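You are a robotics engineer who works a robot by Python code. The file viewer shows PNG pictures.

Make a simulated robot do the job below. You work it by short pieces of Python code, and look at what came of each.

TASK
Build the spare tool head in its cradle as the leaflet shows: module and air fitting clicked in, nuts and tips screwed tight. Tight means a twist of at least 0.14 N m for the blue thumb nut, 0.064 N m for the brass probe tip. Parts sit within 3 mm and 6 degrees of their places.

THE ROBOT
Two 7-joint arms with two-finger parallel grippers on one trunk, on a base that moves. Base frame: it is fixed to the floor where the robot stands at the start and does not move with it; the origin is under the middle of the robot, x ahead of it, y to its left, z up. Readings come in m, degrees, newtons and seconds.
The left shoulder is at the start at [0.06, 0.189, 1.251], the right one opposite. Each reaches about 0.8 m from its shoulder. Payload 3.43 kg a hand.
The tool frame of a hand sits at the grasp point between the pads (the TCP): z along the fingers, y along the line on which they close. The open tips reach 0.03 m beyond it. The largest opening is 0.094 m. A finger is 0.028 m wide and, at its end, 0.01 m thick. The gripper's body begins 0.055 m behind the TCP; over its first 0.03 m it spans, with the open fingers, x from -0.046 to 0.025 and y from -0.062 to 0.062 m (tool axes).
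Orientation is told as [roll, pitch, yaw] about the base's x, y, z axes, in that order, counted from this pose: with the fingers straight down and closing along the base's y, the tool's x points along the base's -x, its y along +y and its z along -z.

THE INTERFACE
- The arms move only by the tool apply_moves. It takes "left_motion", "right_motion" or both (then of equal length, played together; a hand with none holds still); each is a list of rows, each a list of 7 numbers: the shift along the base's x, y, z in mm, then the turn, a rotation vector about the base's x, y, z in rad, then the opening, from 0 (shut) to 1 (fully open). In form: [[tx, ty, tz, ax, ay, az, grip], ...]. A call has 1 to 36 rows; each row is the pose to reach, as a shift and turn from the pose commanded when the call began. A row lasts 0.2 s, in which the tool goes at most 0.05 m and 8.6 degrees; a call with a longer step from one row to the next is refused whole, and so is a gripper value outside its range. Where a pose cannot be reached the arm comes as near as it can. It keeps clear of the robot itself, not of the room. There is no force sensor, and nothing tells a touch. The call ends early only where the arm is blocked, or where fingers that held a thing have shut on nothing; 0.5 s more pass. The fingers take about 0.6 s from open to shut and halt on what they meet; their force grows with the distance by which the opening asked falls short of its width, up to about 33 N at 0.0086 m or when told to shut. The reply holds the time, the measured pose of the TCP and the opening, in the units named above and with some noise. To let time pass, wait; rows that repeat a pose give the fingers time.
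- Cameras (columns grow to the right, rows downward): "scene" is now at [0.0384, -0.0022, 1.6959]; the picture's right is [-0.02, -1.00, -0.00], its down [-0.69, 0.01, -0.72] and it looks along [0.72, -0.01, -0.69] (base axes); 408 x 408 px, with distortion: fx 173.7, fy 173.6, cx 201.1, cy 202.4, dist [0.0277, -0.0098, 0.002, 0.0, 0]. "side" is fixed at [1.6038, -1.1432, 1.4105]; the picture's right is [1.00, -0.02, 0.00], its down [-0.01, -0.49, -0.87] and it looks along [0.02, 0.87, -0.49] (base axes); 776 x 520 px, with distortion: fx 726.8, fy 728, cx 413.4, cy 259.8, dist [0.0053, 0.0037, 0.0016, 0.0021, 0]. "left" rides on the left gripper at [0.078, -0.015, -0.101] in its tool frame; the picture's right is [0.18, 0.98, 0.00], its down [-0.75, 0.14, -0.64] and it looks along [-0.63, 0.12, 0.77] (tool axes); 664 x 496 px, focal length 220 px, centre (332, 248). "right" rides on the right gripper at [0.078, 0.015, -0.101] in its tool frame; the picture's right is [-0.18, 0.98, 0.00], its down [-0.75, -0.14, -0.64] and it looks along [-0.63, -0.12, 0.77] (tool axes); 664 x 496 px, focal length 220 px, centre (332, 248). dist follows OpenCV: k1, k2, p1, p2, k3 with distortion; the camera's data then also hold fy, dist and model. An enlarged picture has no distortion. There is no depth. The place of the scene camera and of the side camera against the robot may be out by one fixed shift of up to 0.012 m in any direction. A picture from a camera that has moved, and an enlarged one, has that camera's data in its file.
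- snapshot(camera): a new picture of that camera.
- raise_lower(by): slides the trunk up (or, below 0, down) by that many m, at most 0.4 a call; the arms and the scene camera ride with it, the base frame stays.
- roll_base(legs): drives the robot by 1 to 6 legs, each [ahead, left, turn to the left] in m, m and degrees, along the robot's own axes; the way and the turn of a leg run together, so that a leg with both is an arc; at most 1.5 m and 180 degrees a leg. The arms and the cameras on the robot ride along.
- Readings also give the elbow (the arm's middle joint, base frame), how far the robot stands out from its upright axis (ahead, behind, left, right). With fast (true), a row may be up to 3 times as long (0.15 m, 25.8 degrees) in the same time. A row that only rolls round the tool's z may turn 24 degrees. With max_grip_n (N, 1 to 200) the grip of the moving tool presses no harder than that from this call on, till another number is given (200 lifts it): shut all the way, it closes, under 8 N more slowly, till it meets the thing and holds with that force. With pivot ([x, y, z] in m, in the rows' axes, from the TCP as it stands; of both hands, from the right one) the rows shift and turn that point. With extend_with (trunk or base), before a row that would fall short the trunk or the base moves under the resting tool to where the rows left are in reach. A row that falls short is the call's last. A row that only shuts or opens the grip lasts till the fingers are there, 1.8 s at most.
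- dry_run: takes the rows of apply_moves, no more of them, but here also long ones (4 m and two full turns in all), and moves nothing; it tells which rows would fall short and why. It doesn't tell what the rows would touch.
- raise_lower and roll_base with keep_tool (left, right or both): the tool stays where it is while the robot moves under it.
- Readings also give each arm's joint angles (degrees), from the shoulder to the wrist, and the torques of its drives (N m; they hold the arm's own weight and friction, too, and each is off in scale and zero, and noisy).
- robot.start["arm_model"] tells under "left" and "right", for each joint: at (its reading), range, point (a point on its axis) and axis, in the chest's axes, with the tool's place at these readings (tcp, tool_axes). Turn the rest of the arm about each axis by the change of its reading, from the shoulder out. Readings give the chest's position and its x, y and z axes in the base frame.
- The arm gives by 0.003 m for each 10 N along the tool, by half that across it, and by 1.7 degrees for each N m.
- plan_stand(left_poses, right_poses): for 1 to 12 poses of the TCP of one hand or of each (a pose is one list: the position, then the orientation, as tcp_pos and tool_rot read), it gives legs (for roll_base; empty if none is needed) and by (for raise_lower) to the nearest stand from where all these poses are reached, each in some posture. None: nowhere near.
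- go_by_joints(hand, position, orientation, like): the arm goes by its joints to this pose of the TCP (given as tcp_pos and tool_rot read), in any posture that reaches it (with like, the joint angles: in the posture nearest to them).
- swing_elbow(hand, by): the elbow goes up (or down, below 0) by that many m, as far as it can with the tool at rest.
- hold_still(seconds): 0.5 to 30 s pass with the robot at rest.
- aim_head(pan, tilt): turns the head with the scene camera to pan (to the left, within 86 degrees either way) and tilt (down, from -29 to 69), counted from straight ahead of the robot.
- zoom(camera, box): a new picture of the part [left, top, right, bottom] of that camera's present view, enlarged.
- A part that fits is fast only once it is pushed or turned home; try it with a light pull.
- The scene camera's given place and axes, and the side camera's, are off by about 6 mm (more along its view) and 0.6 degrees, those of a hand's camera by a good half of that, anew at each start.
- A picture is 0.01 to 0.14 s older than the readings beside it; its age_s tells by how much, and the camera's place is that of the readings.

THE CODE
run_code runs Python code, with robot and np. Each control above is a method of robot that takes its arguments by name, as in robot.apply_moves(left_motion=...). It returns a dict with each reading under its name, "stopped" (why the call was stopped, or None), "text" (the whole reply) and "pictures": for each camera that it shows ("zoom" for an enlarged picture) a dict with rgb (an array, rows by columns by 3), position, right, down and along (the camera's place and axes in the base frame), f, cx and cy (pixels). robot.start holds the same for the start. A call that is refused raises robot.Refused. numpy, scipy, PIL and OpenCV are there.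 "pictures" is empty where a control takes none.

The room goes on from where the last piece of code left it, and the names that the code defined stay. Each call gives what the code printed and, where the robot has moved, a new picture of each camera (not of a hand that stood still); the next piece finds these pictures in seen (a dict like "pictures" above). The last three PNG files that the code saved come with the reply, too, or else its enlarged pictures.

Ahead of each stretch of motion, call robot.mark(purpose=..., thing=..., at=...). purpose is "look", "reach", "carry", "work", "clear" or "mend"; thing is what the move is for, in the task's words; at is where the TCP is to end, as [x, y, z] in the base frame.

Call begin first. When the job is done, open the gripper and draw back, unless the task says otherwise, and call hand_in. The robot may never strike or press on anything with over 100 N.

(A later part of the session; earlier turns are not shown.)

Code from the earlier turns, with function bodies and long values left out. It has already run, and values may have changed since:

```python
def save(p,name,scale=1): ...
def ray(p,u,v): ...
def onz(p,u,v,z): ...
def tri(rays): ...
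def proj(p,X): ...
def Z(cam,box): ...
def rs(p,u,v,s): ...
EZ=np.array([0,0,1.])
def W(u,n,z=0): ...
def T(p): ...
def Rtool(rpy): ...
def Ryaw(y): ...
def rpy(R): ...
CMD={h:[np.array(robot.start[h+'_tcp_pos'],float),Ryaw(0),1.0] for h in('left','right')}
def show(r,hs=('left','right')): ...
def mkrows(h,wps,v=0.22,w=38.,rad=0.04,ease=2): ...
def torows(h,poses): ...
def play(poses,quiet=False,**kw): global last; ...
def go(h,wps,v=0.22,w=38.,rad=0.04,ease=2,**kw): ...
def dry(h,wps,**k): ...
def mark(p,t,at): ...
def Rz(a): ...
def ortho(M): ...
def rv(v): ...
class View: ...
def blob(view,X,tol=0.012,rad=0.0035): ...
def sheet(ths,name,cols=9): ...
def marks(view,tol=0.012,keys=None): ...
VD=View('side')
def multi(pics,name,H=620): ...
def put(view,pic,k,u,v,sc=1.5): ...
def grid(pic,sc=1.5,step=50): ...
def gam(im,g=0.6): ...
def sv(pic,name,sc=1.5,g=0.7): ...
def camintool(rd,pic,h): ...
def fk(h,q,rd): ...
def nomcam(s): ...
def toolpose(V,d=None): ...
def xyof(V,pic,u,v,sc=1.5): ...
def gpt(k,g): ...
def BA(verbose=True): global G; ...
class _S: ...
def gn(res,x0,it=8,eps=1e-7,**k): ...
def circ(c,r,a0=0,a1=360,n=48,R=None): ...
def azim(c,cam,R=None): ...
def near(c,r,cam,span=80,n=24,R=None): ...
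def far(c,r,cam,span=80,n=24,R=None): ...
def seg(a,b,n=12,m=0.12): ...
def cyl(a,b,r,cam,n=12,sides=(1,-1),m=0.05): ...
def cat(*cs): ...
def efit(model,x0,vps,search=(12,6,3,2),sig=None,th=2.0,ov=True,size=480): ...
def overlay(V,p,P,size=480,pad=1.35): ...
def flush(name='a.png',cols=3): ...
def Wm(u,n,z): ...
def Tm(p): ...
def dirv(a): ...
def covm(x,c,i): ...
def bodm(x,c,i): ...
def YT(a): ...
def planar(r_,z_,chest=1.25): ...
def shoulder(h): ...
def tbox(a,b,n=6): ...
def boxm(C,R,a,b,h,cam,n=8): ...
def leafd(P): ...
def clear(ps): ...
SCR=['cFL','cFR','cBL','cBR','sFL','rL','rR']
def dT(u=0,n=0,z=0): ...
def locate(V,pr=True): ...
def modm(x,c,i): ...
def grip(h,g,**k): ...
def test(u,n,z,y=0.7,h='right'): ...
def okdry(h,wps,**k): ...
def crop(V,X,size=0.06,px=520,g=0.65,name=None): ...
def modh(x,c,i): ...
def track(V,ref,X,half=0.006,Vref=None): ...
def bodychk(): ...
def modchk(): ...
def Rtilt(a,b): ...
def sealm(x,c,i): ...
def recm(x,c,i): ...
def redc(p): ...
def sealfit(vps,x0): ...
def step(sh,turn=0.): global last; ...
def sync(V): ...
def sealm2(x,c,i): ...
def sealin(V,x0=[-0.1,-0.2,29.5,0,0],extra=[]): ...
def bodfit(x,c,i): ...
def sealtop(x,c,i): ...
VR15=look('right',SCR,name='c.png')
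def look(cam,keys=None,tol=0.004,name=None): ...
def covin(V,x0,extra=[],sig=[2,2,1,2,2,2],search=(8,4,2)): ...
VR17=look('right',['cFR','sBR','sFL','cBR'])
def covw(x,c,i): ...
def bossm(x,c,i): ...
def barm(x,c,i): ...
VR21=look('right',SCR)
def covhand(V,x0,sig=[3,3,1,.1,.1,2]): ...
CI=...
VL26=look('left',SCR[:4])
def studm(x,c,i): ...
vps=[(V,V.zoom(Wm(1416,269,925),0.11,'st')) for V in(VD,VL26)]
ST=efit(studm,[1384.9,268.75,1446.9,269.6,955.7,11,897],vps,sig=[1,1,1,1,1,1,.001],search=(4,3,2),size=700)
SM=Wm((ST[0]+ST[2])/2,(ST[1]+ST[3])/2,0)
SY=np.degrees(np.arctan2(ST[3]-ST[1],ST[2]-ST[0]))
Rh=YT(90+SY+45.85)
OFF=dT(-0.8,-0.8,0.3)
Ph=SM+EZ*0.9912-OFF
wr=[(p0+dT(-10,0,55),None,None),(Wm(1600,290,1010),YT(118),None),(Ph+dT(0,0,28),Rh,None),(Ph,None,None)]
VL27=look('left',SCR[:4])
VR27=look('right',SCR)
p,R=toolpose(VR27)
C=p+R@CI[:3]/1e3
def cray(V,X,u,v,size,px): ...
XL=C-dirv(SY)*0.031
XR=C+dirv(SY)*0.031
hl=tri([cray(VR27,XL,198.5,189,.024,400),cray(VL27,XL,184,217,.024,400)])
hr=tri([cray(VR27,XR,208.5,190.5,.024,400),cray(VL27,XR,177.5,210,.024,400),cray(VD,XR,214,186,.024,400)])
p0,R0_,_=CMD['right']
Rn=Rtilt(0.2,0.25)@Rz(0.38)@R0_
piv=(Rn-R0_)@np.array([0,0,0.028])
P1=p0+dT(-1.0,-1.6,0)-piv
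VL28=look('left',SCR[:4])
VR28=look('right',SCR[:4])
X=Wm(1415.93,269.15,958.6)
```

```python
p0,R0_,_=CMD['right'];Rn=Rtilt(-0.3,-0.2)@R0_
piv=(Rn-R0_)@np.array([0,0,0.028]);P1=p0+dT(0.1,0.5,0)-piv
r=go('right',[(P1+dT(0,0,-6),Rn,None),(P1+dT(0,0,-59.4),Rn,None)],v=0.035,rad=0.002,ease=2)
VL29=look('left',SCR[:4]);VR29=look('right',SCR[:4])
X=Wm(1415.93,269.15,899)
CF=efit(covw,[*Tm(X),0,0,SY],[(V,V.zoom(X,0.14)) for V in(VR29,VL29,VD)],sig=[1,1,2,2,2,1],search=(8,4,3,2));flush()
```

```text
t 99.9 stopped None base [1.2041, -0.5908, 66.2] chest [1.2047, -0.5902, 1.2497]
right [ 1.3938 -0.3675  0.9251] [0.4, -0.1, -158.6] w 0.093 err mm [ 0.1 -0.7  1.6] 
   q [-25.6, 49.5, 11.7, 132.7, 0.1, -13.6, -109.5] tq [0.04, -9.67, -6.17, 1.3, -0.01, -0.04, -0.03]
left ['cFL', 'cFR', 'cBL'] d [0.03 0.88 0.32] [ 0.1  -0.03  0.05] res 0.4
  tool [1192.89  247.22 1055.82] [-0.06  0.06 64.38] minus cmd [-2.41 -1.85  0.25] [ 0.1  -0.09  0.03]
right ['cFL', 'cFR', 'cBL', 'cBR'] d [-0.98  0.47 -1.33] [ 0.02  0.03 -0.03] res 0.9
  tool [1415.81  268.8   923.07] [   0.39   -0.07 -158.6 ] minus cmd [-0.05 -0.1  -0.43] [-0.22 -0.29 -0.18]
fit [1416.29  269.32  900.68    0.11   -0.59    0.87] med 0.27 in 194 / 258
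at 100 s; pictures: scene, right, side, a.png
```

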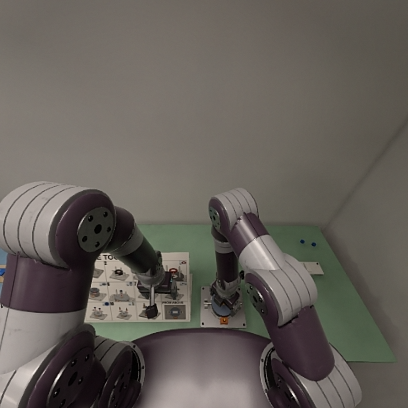

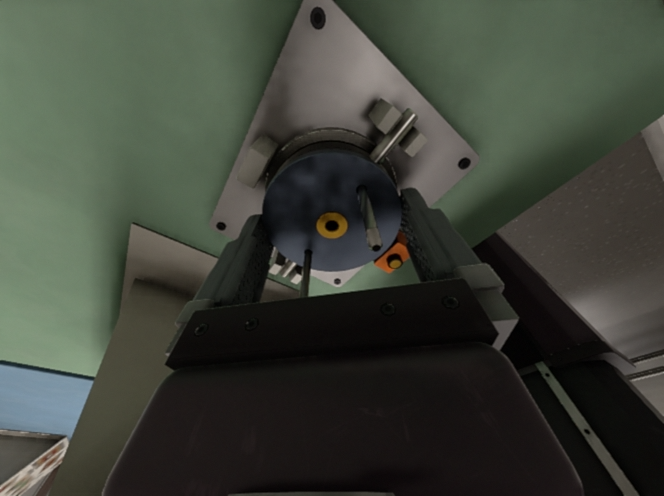

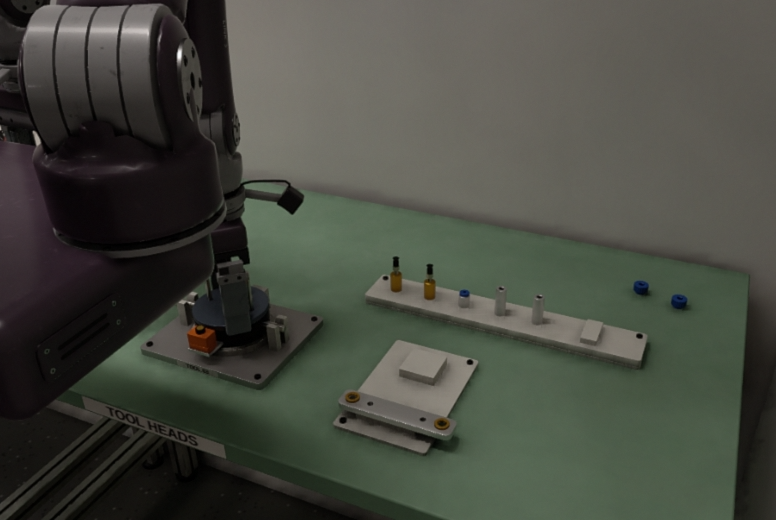

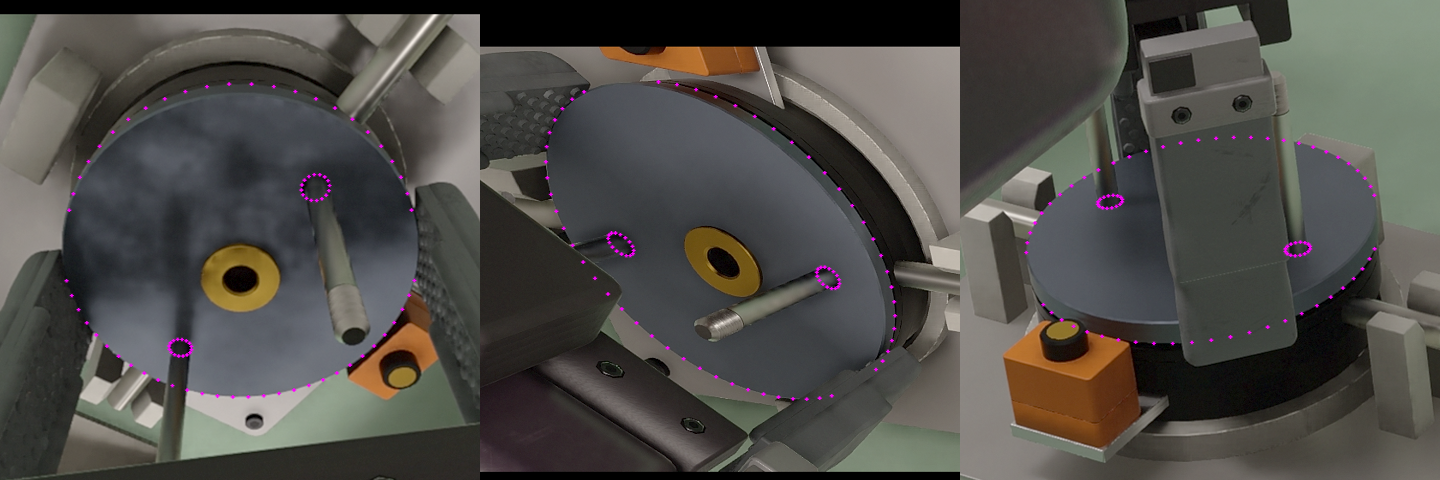

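```python
p0,R0_,_=CMD['right']
r=play({'right':[(p0+dT(0,0,-0.9),R0_,0.0),(p0+dT(0,0,-0.9),R0_,1.0)]})
VL29=look('left',SCR[:4]);VR29=look('right',SCR[:4])
CF=efit(covw,[*Tm(X),0,0,SY],[(V,V.zoom(X,0.14)) for V in(VR29,VL29,VD)],sig=[1,1,2,2,2,1],search=(8,4,3,2));flush()
def partm(x,c,i):
    P=lambda z:Wm(x[0],x[1],z)
    return cat(near(P(x[2]),x[3]/1e3,c,70,12),cyl(P(x[2]),P(x[2]+x[4]),x[3]/1e3,c,8),far(P(x[2]+x[5]),x[6]/1e3,c,80,14),circ(P(x[2]+x[5]),x[7]/1e3,n=12))
FIT=efit(partm,[1664,440.5,863,7,14,18,6.3,2],[(VD,VD.zoom(Wm(1664,440.5,873),0.05)),(VR21,VR21.pics['fit'])],sig=[3,3,.5,1,.01,2,1,1],search=(8,5,3,2))
SP=[efit(partm,[u,n,863,7,38,40,6.7,3.3],[(VD,VD.zoom(Wm(u,n,883),0.05)),(VR15,VR15.pics['sp']),(VR17,VR17.pics['cov'])],sig=[3,3,.5,1,.01,2,1,1],search=(8,5,3,2)) for u,n in((1714,441.2),(1763.8,441.8))]
flush('b.png',4)
```

```text
t 100.3 stopped None base [1.2041, -0.5908, 66.2] chest [1.2047, -0.5903, 1.2497]
right [ 1.3937 -0.3677  0.9237] [0.5, -0.2, -158.5] w 0.0942 err mm [ 0.  -0.9  1.1] 
   q [-25.7, 49.7, 11.7, 132.6, 0.1, -13.5, -109.4] tq [0.37, -9.34, -6.26, 1.12, -0.1, 0.1, 0.02]
left ['cFL', 'cFR', 'cBL'] d [0.08 0.89 0.32] [ 0.1  -0.03  0.05] res 0.4
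  tool [1192.86  247.19 1055.82] [-0.06  0.06 64.38] minus cmd [-2.44 -1.87  0.26] [ 0.1  -0.1   0.03]
right ['cFL', 'cFR', 'cBL', 'cBR'] d [-0.43 -0.02  0.04] [-0.01  0.05 -0.02] res 0.5
  tool [1415.45  268.84  922.25] [   0.52   -0.18 -158.57] minus cmd [-0.4  -0.05 -0.35] [-0.39 -0.31 -0.15]
fit [1416.28  269.35  898.79    0.06    0.1     0.94] med 0.43 in 191 / 258
fit [1662.99  442.74  862.36    7.57   14.     16.92    7.46    1.4 ] med 0.63 in 47 / 108
fit [1713.56  442.42  862.55    7.01   38.     39.1     7.23    3.12] med 0.5 in 127 / 162
fit [1763.52  443.19  862.52    7.     38.     39.02    7.24    3.1 ] med 0.49 in 127 / 162
at 100 s; pictures: scene, side, a.png, b.png
```

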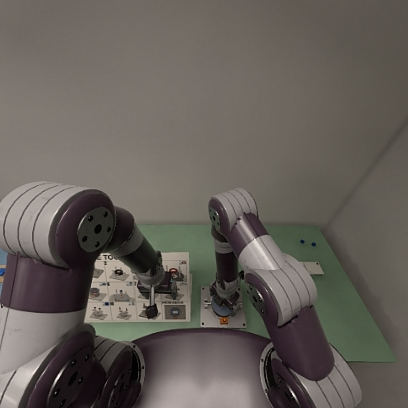

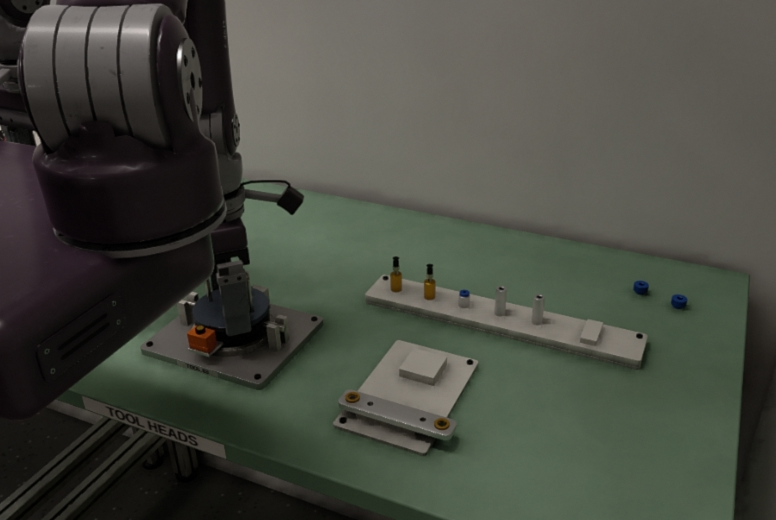

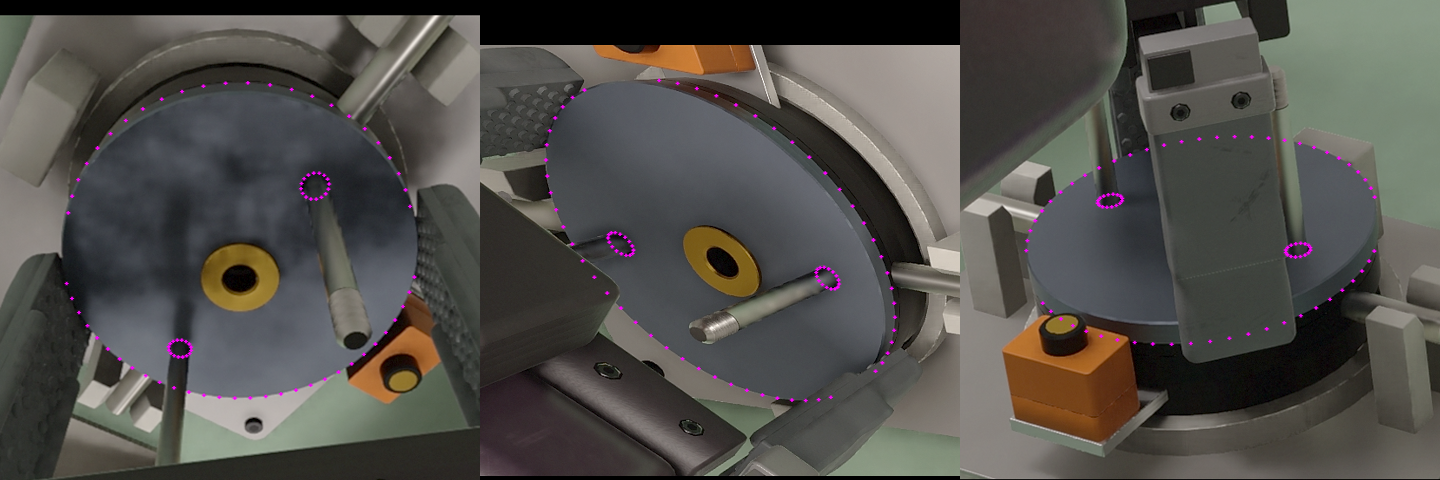

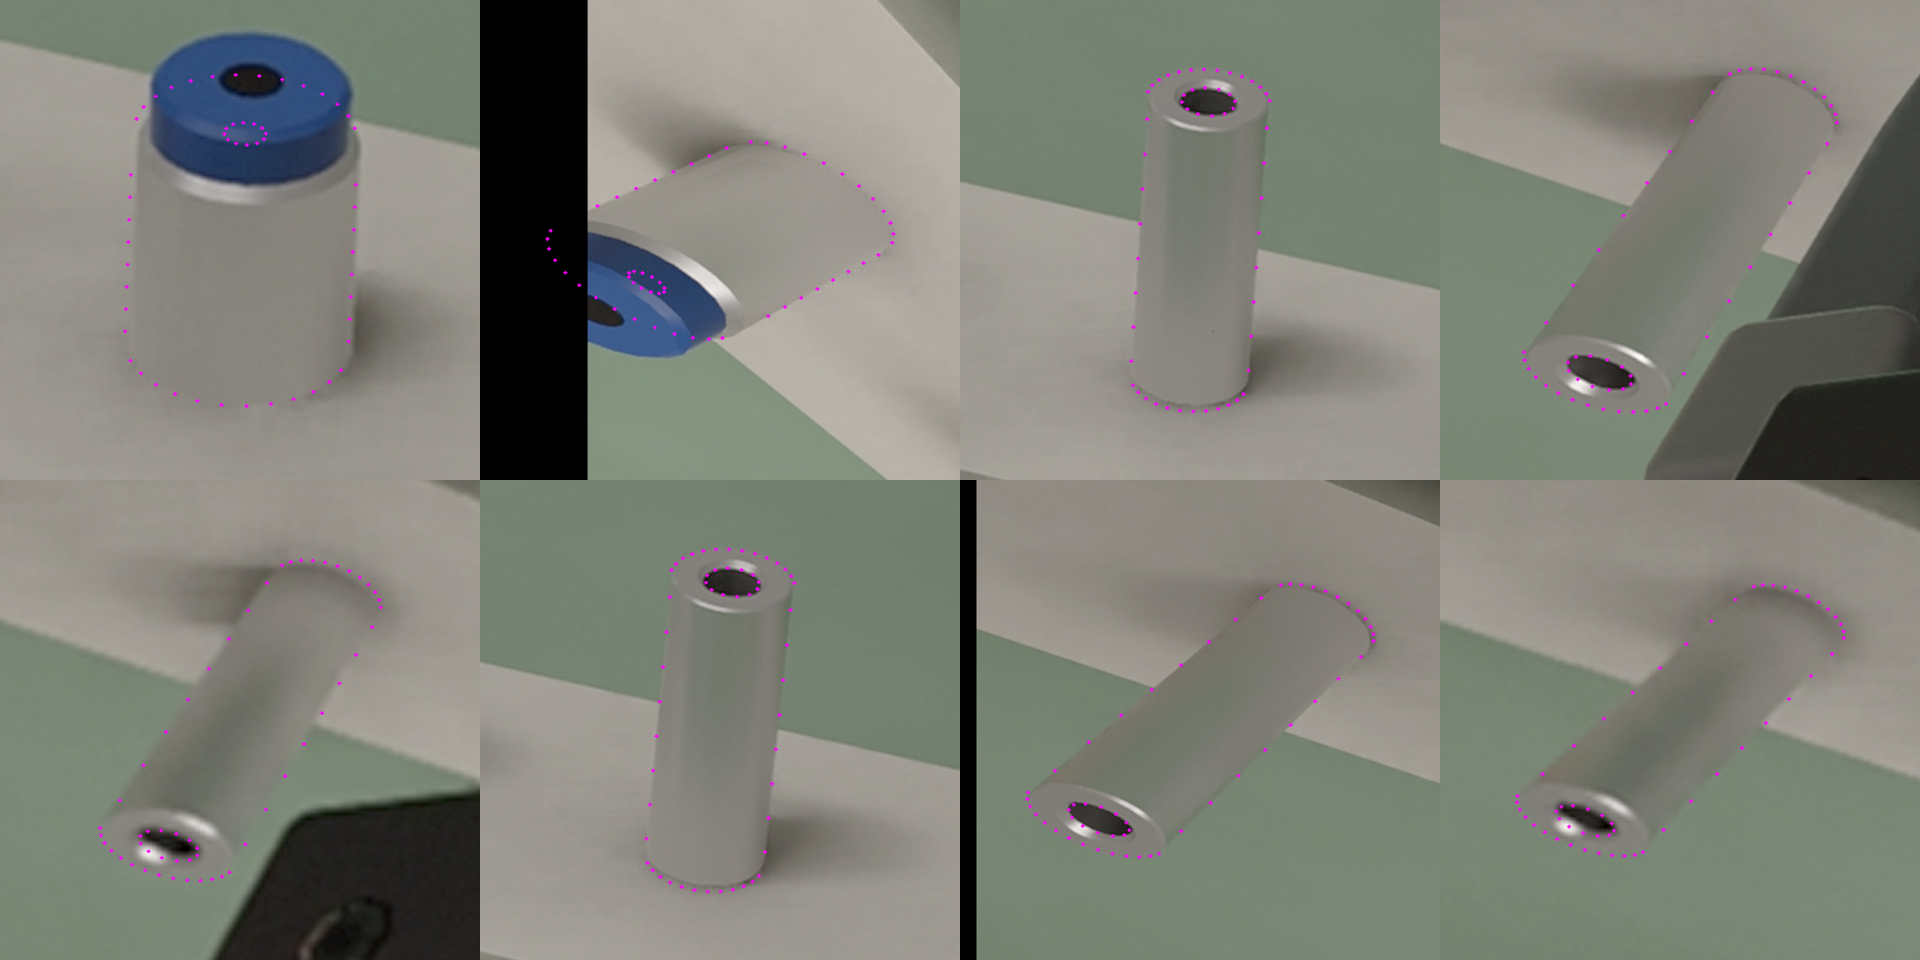

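```python
FIT=efit(partm,[1663.6,441.8,862.7,7.5,14,21,6.3,2],[(VD,VD.zoom(Wm(1664,440.5,873),0.05)),(VR21,VR21.pics['fit'])],sig=[1,1,.3,.3,.01,1,.5,.5],search=(5,3,2));flush('b.png')
def sync2(V):
    """take half of the seen error into the tracked command"""
    p,R=toolpose(V);h=V.cam;CMD[h][0]=(CMD[h][0]+p)/2;CMD[h][1]=ortho(CMD[h][1]+R)
sync2(VR29)
p0,R0_,_=CMD['right'];ex=R0_[:,0]*[1,1,0];OFF=dT(-0.3,-0.6,0.3)
Pg=Wm(FIT[0],FIT[1],897.2)-OFF
mark('clear','cover',p0+ex*0.04+dT(0,0,75))
ps=mkrows('right',[(p0+ex*0.018+dT(0,0,2),None,None)],v=0.03,ease=0)
keep=list(CMD['right']);CMD['right']=list(ps[-1])
ps+=mkrows('right',[(p0+ex*0.045+dT(0,0,85),None,None),(Pg+dT(-10,-5,75),YT(78),0.4),(Pg+dT(0,0,30),YT(78),0.33),(Pg,None,None)],v=0.14,ease=3,rad=0.02);CMD['right']=keep
d=robot.dry_run(right_motion=torows('right',ps))['text'];assert 'every row' in d,d
mark('reach','air fitting',Pg)
r=play({'right':ps})
VL30=look('left',SCR[:4]);VR30=look('right',SCR)
p,R=toolpose(VR30);F0=Wm(*FIT[:3]);print(R.T@(F0-p)*1e3)
x=efit(partm,FIT,[(VR30,VR30.zoom(F0+EZ*0.01,0.05))],sig=[2,2,.01,.01,.01,.01,.01,.01],search=(10,5,3,2));print(R.T@(Wm(*x[:3])-p)*1e3)
CF=efit(covw,CF,[(V,V.zoom(X,0.14)) for V in(VL30,VD)],sig=[1,1,2,2,2,1],search=(5,3,2));flush()
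```

```text
fit [1663.01  442.76  862.35    7.58   14.     21.13    6.12    2.1 ] med 0.61 in 56 / 108
t 105.9 stopped None base [1.2041, -0.5908, 66.2] chest [1.2076, -0.5903, 1.2514]
right [ 1.6926 -0.3177  0.8969] [0.0, -0.1, 142.6] w 0.0299 err mm [ 0.4 -1.8  0. ] 
   q [21.0, 64.3, 1.7, 97.5, 0.0, 16.4, -97.0] tq [0.28, -12.08, -9.3, -0.69, -0.15, 0.02, 0.02]
left ['cFL', 'cFR', 'cBL', 'cBR'] d [-0.31 -0.1  -0.33] [-0.01  0.05 -0.01] res 0.4
  tool [1193.93  247.16 1056.27] [ 0.02  0.08 64.4 ] minus cmd [-1.37 -1.9   0.7 ] [ 0.08 -0.02  0.04]
right ['cFR', 'sBR'] d [ 0.14  0.03 -0.45] [ 0.04 -0.06 -0.04] res 0.5
  tool [1663.6   442.66  896.91] [  0.02   0.1  142.45] minus cmd [ 0.29 -0.7   0.01] [-0.04 -0.09 -0.05]
[-0.6575  0.0158 34.5593]
fit [1662.71  442.56  862.35    7.58   14.     21.13    6.12    2.1 ] med 0.57 in 37 / 54
[-0.9081  0.2701 34.5581]
fit [1416.61  269.26  899.     -0.02    0.07    0.66] med 0.25 in 150 / 172
at 106 s; pictures: scene, right, side, b.png, a.png
```

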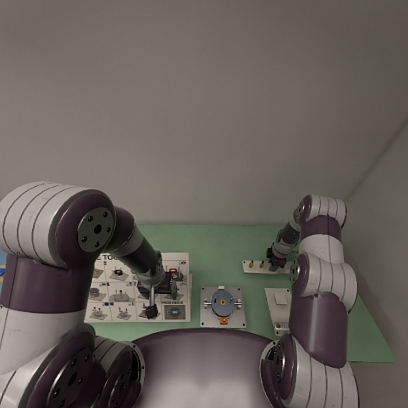

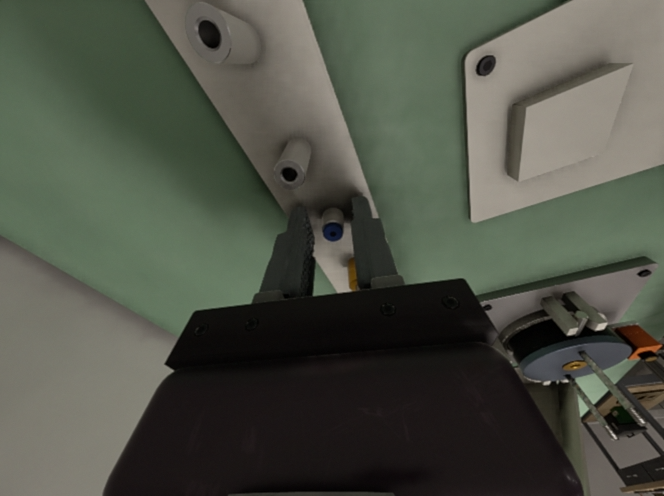

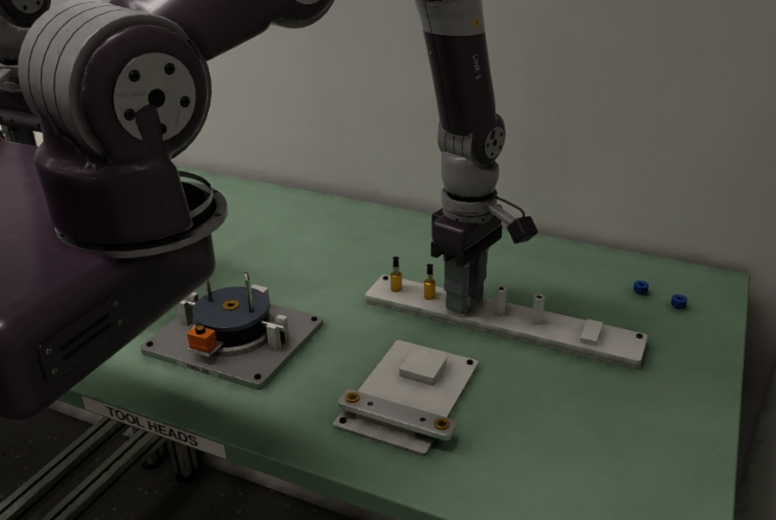

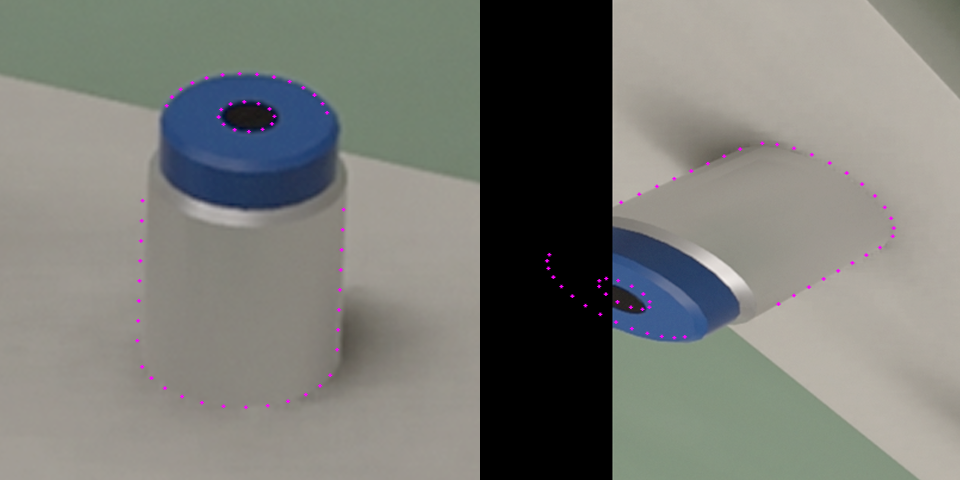

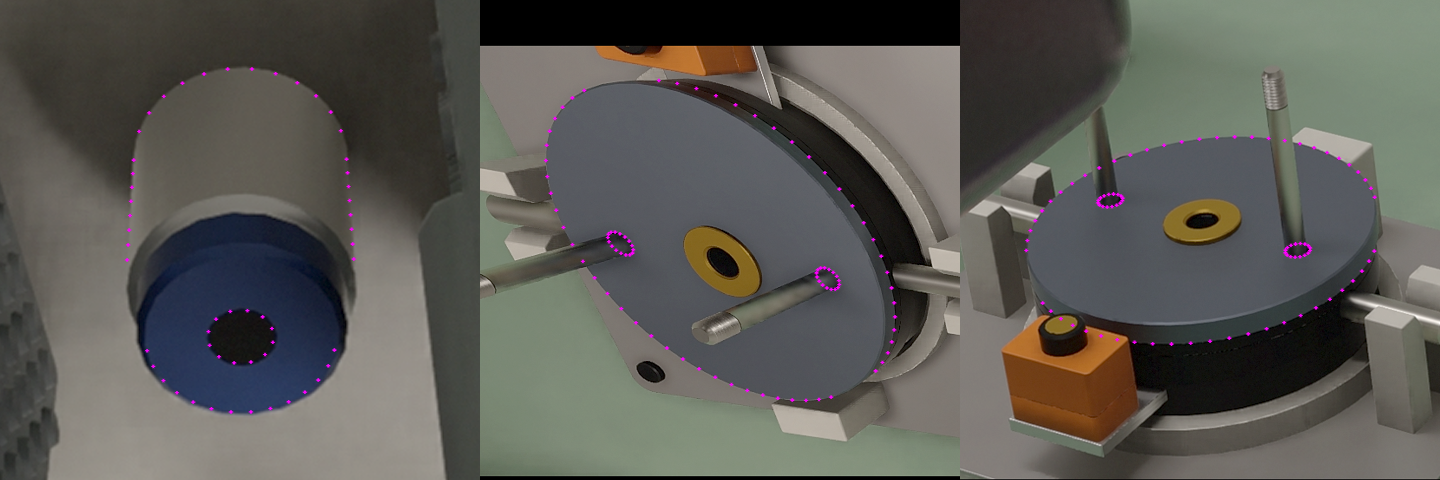

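```python
for i in(0,1):VR30.zoom(Wm(SP[i][0],SP[i][1],885),0.06,'sp%d'%i)
grip('right',0.0,max_grip_n=200)
p0=CMD['right'][0];Rh=YT(55)
Ph=Wm(CF[0],CF[1],949)+Rh[:,0]*0.0008-OFF
wr=[(p0+dT(0,0,62),None,None),(Wm(1560,345,1012),YT(65),None),(Ph+dT(0,0,68),Rh,None),(Ph,None,None)]
okdry('right',wr+[(Ph-dT(0,0,20),None,None)],v=0.14,ease=4,rad=0.02)
mark('carry','air fitting',Ph-dT(0,0,14))
r=go('right',wr,v=0.14,ease=4,rad=0.02)
VL31=look('left',SCR[:4]);VR31=look('right',SCR)
p,R=toolpose(VR31);F1=p+R@np.array([-0.8,0,34.5])/1e3;print(Tm(F1))
for V in(VR31,VL31,VD):crop(V,F1+EZ*0.002,0.055,520,name='f')
flush()
```

```text
t 106.5 stopped None base [1.2041, -0.5908, 66.2] chest [1.2075, -0.5904, 1.2514]
right [ 1.6935 -0.3172  0.8976] [-0.1, -0.1, 142.5] w 0.0135 err mm [ 1.3 -1.3  0.7] 
   q [21.0, 64.1, 1.8, 97.8, 0.4, 16.1, -97.4] tq [0.18, -11.74, -9.67, -0.94, -0.17, 0.05, 0.03]
t 111.0 stopped None base [1.2041, -0.5908, 66.2] chest [1.2055, -0.5894, 1.2504]
right [ 1.3952 -0.3672  0.9507] [0.1, -0.2, 119.6] w 0.0135 err mm [-0.3 -0.1  2. ] 
   q [-25.1, 39.0, 19.5, 131.0, -0.1, -9.8, -27.9] tq [1.01, -8.94, -6.3, 1.0, -0.17, -0.03, 0.04]
left ['cFL', 'cFR', 'cBL'] d [ 0.14  0.2  -0.22] [0.02 0.02 0.05] res 0.6
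  tool [1192.52  247.58 1055.5 ] [-0.16  0.1  64.33] minus cmd [-2.79 -1.49 -0.06] [ 0.06 -0.2  -0.03]
right ['cFL', 'cFR', 'cBR', 'rL'] d [-1.45 -1.03  0.01] [-0.02  0.07 -0.1 ] res 0.9
  tool [1417.42  269.85  948.8 ] [ -0.    -0.07 119.55] minus cmd [-0.15  0.46  0.1 ] [0.04 0.06 0.05]
[1416.73  270.34  914.3 ]
at 111 s; pictures: scene, right, side, a.png
```

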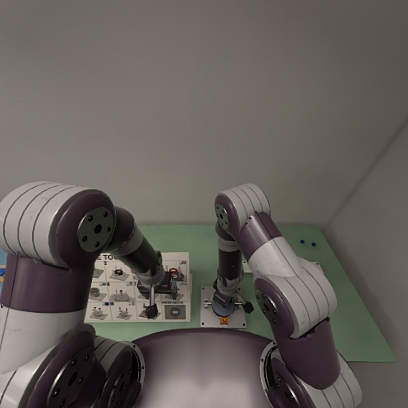

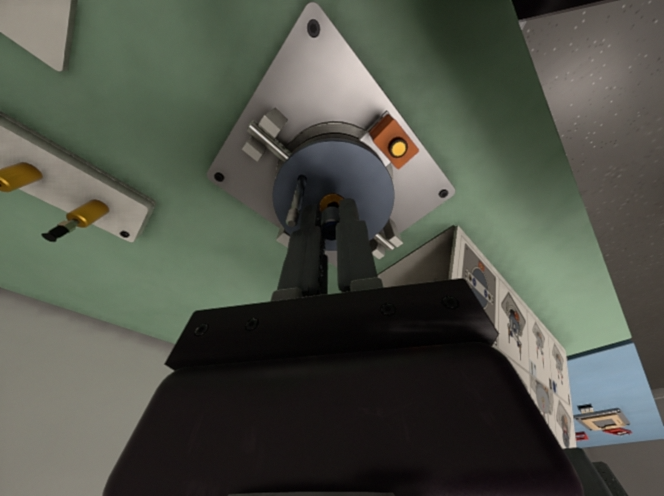

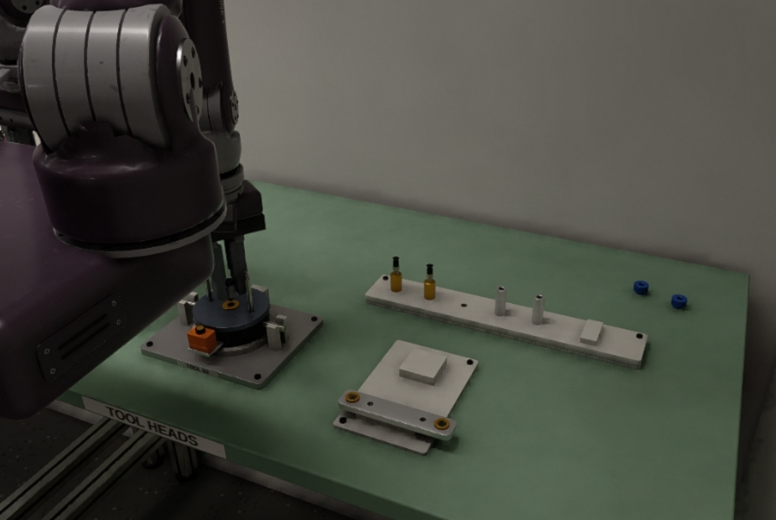

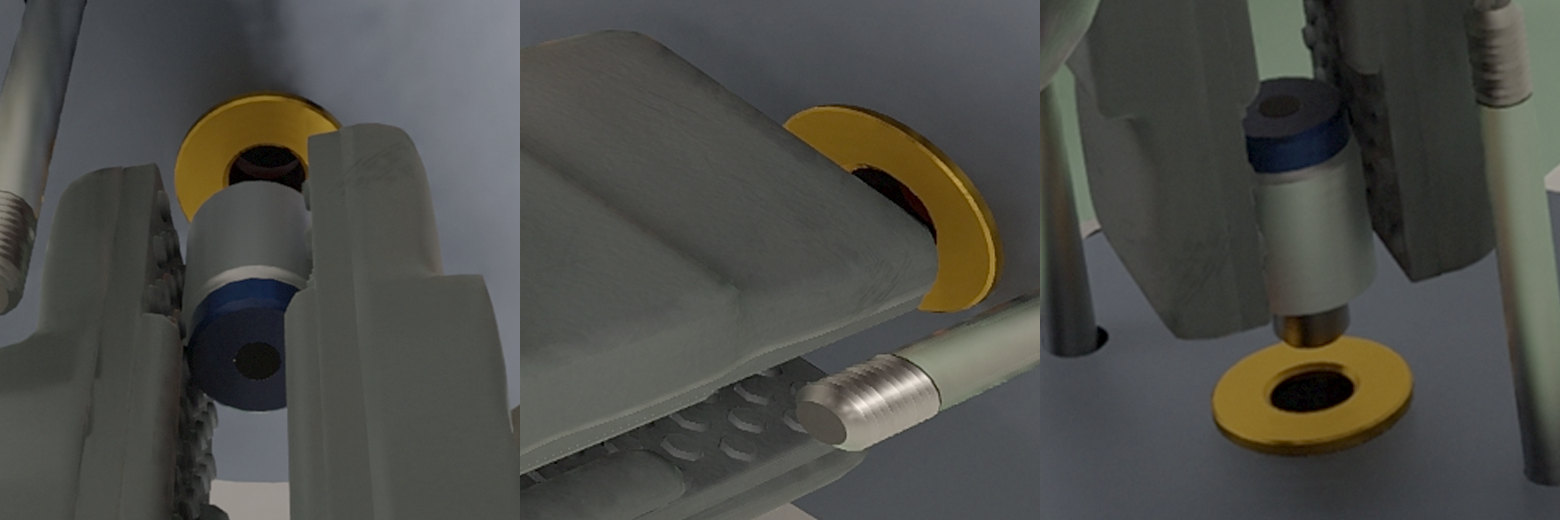

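```python
def fitm(x,c,i):
    C=Wm(*x[:3]);R=Rtilt(x[3],x[4]);P=lambda z:C+R[:,2]*z/1e3
    L=[near(P(0.3),x[5]/1e3,c,60,12,R),cyl(P(1),P(14),x[5]/1e3,c,8,sides=(1,)),far(P(x[6]-0.4),x[7]/1e3,c,50,12,R),circ(P(x[6]),0.00205,n=14,R=R)]
    if i==1:L+=[cyl(P(-3.6),P(-6.3),x[8]/1e3,c,6),near(P(-x[9]),x[8]/1e3-0.0008,c,60,8,R)]
    return cat(*L)
x=efit(fitm,[*Tm(F1),0,0,7,21,6.3,3.9,7.5],[(V,V.pics['f']) for V in(VR31,VD)],sig=[1.5,1.5,1,3,3,.3,.3,.3,.5,2],search=(8,5,3,2))
print('in tool',R.T@(Wm(*x[:3])-p)*1e3,R.T@Rtilt(x[3],x[4])[:,2],'stem end',Tm(Wm(*x[:3])-Rtilt(x[3],x[4])[:,2]*x[9]/1e3));FH=x
def portm(x,c,i):
    C=Wm(*x[:3]);return cat(far(C-EZ*0.0003,x[3]/1e3,c,85,20),near(C-EZ*0.0016,x[3]/1e3,c,80,20),near(C-EZ*0.0002,x[4]/1e3,c,50,8))
PT=efit(portm,[CF[0],CF[1],900.6,10.4,4.8],[(V,V.pics['f']) for V in(VR31,VD,VL31)],sig=[1,1,1,.5,1],search=(4,3,2));flush()
```

```text
fit [1417.71  269.59  914.7     0.25    0.43    7.52   21.42    6.51    3.9
    6.82] med 0.29 in 87 / 112
in tool [ 0.4291  0.0548 34.0992] [ 0.0075 -0.0007 -1.    ] stem end [1417.66  269.62  907.89]
fit [1416.52  269.36  900.85   10.49    4.72] med 0.36 in 86 / 144
at 111 s; pictures: a.png
```

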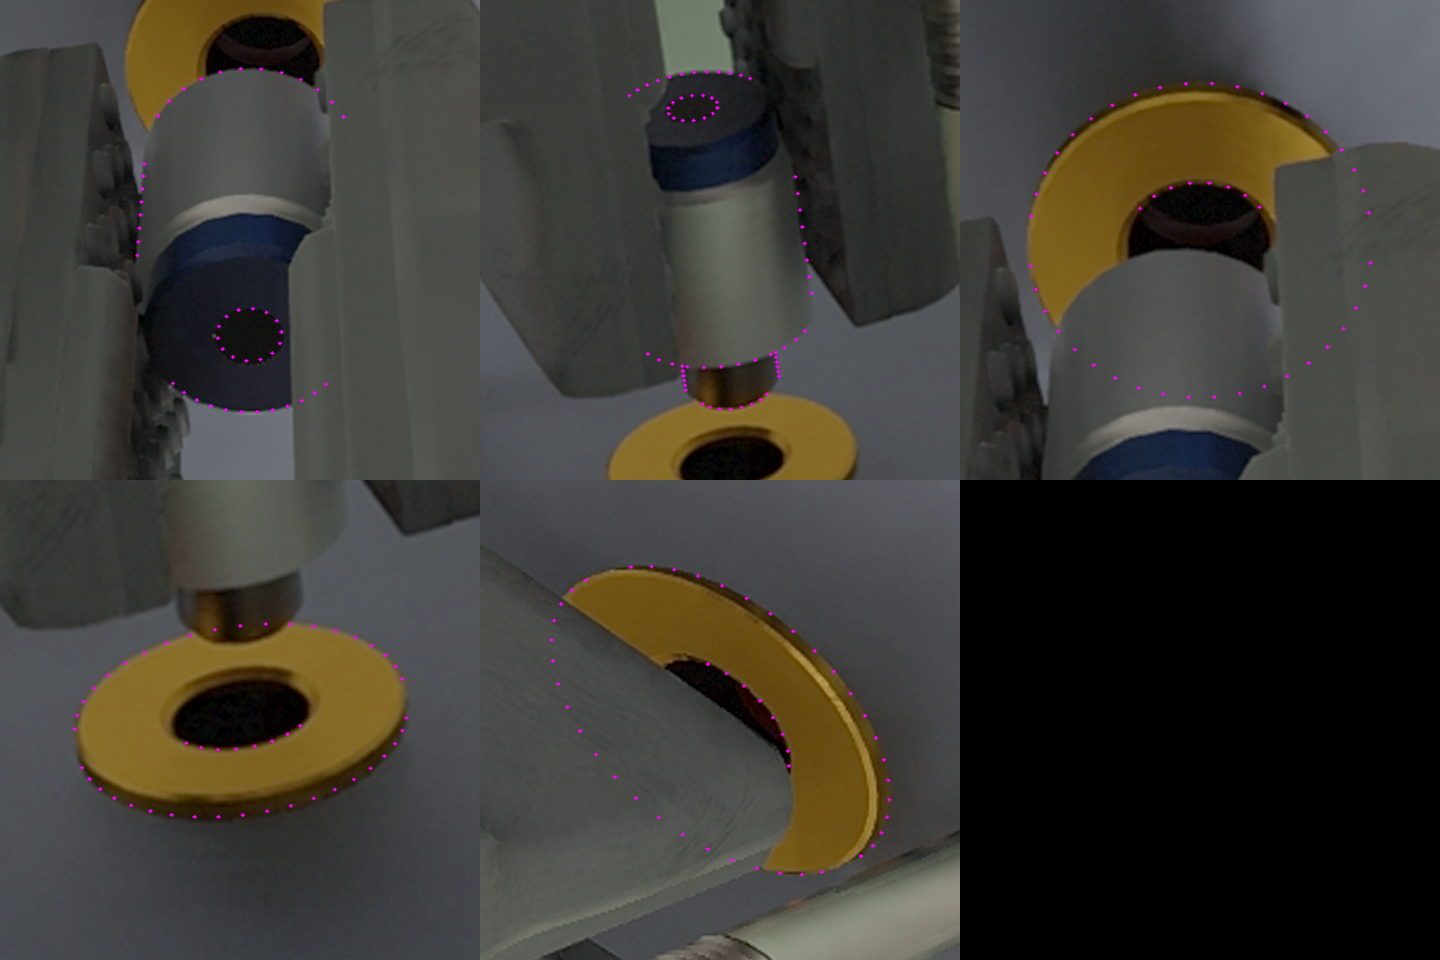

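```python
p0=CMD['right'][0]
mark('work','air fitting',p0+dT(-1.0,-0.25,-13.9))
r=go('right',[(p0+dT(-1.0,-0.25,-3),None,None),(p0+dT(-1.0,-0.25,-13.9),None,None)],v=0.012,rad=0.001,ease=0)
def fitchk():
    V=look('right',SCR[:4]);p,R=toolpose(V);F=p+R@np.array([0.4,0,34.1])/1e3
    x=efit(lambda x,c,i:fitm(x,c,0),[*Tm(F),*FH[3:]],[(V_,V_.zoom(F+EZ*0.008,0.055)) for V_ in(V,VD)],sig=[1,1,1.5,3,3,.01,.01,.01,.01,.01],search=(8,5,3,2),ov=False)
    print('in tool',R.T@(Wm(*x[:3])-p)*1e3,'above port',x[2]-PT[2])
    for V_ in(V,VD):crop(V_,Wm(*PT[:2],908),0.055,480)
    flush()
fitchk()
```

```text
t 112.6 stopped None base [1.2041, -0.5908, 66.2] chest [1.2057, -0.5896, 1.2504]
right [ 1.3928 -0.3677  0.9356] [0.1, -0.2, 119.6] w 0.0135 err mm [-1.6 -0.8  0.8] 
   q [-25.7, 41.7, 20.5, 129.0, 0.1, -11.3, -27.5] tq [0.16, -8.72, -6.58, 0.74, -0.08, -0.06, -0.02]
right ['cFL', 'cFR', 'cBR'] d [-0.81  1.1   0.36] [ 0.08  0.06 -0.03] res 0.8
  tool [1415.12  269.31  934.81] [  0.    -0.04 119.57] minus cmd [-1.44  0.17  0.01] [0.02 0.04 0.07]
fit [1415.42  269.17  900.64    0.3     0.41    7.52   21.42    6.52    3.9
    6.82] med 0.29 in 72 / 92
in tool [ 0.3517 -0.0561 34.1732] above port -0.20666145749089537
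at 113 s; pictures: scene, right, side, a.png
```

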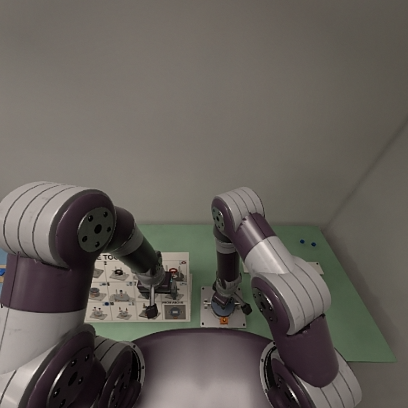

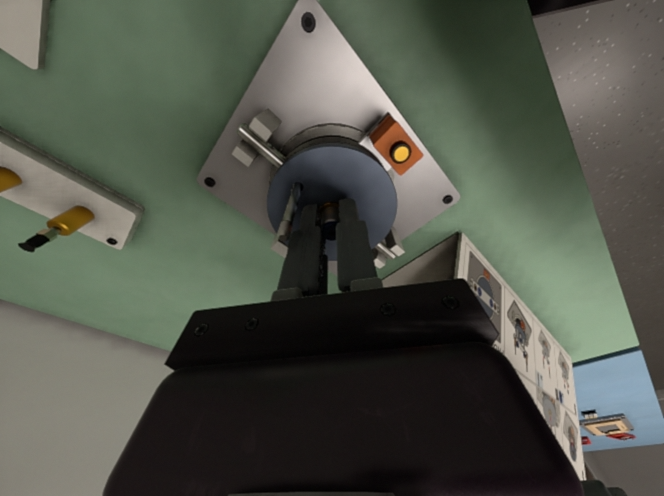

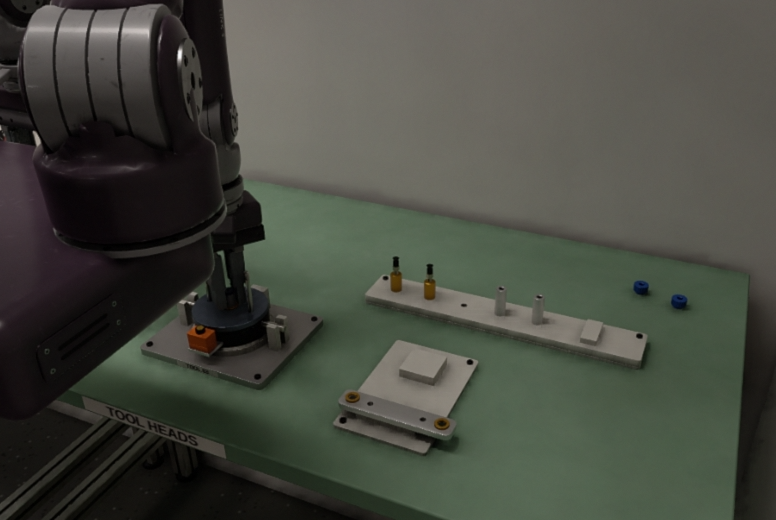

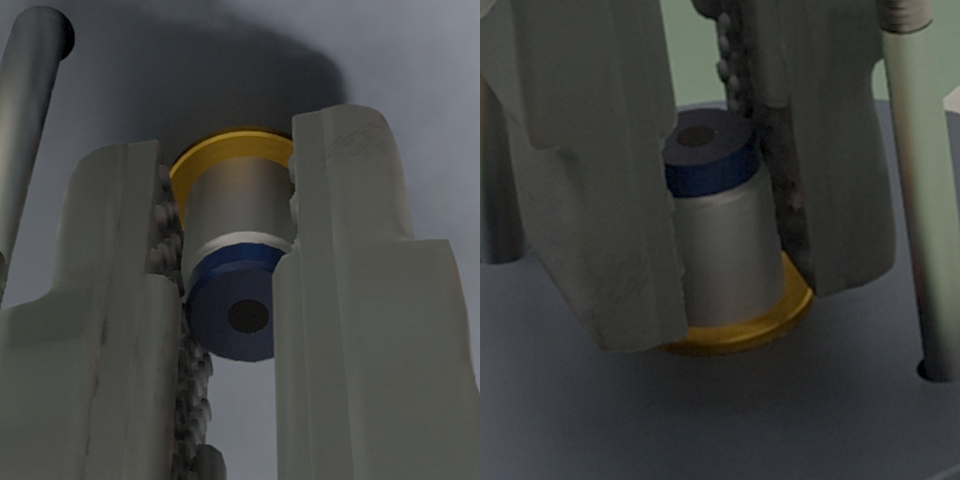

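```python
p0,R0_,_=CMD['right']
r=play({'right':[(p0+dT(0.3,0,z),R0_,0.0) for z in(-1.5,-3,-4.2,-5,-5)]})
fitchk();import shutil;shutil.copy('a.png','b.png')
r=play({'right':[(p0+dT(0.3,0,z),R0_,0.0) for z in(-2.5,0,1.8)]})
fitchk()
VL32=look('left',SCR[:4])
x=efit(covw,CF+[-0.5,0,0.8,0,0,0],[(V,V.zoom(X,0.14)) for V in(VL32,VD)],sig=[1,1,2,2,2,1],search=(6,3,2),ov=False)
```

```text
t 113.6 stopped None base [1.2041, -0.5908, 66.2] chest [1.2045, -0.5899, 1.2514]
right [ 1.3929 -0.3678  0.9356] [0.0, -0.3, 119.6] w 0.0135 err mm [-1.8 -0.8  5.8] 
   q [-25.5, 41.7, 20.6, 129.0, -0.2, -11.5, -27.4] tq [0.37, -4.96, -3.04, 0.56, -0.02, -0.02, 0.0]
right ['cFL', 'cFR', 'cBR'] d [-0.34  0.35 -0.47] [ 0.01  0.03 -0.01] res 0.9
  tool [1415.15  269.21  934.87] [ -0.09  -0.16 119.54] minus cmd [-1.72  0.07  5.07] [0.17 0.08 0.04]
fit [1415.4   269.19  900.59    0.26    0.47    7.52   21.42    6.52    3.9
    6.82] med 0.48 in 64 / 92
in tool [ 0.3167 -0.0662 34.2778] above port -0.25298620527576077
t 114.6 stopped None base [1.2041, -0.5908, 66.2] chest [1.2054, -0.5907, 1.2502]
right [ 1.3933 -0.3669  0.9356] [0.1, -0.2, 119.6] w 0.0135 err mm [-1.4  0.1 -1. ] 
   q [-25.7, 41.3, 20.6, 129.2, 0.1, -11.3, -27.6] tq [0.33, -8.58, -6.97, 0.78, -0.21, 0.09, 0.04]
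right ['cFL', 'cFR', 'cBR'] d [-0.23 -0.31  0.  ] [-0.01  0.01 -0.03] res 0.8
  tool [1415.64  269.28  935.83] [  0.02  -0.09 119.56] minus cmd [-1.23  0.13 -0.77] [0.04 0.09 0.06]
fit [1415.86  269.2   901.56    0.34    0.49    7.52   21.42    6.52    3.9
    6.82] med 0.36 in 66 / 92
in tool [ 0.281  -0.0651 34.2703] above port 0.7107835442538999
left ['cFL', 'cFR', 'cBL'] d [ 0.2   0.21 -0.21] [0.02 0.02 0.05] res 0.6
  tool [1192.66  247.62 1055.72] [-0.16  0.1  64.33] minus cmd [-2.64 -1.44  0.15] [ 0.06 -0.19 -0.03]
fit [1415.94  269.04  899.87   -0.06   -0.06    0.69] med 0.23 in 120 / 172
at 115 s; pictures: scene, side, b.png, a.png
```

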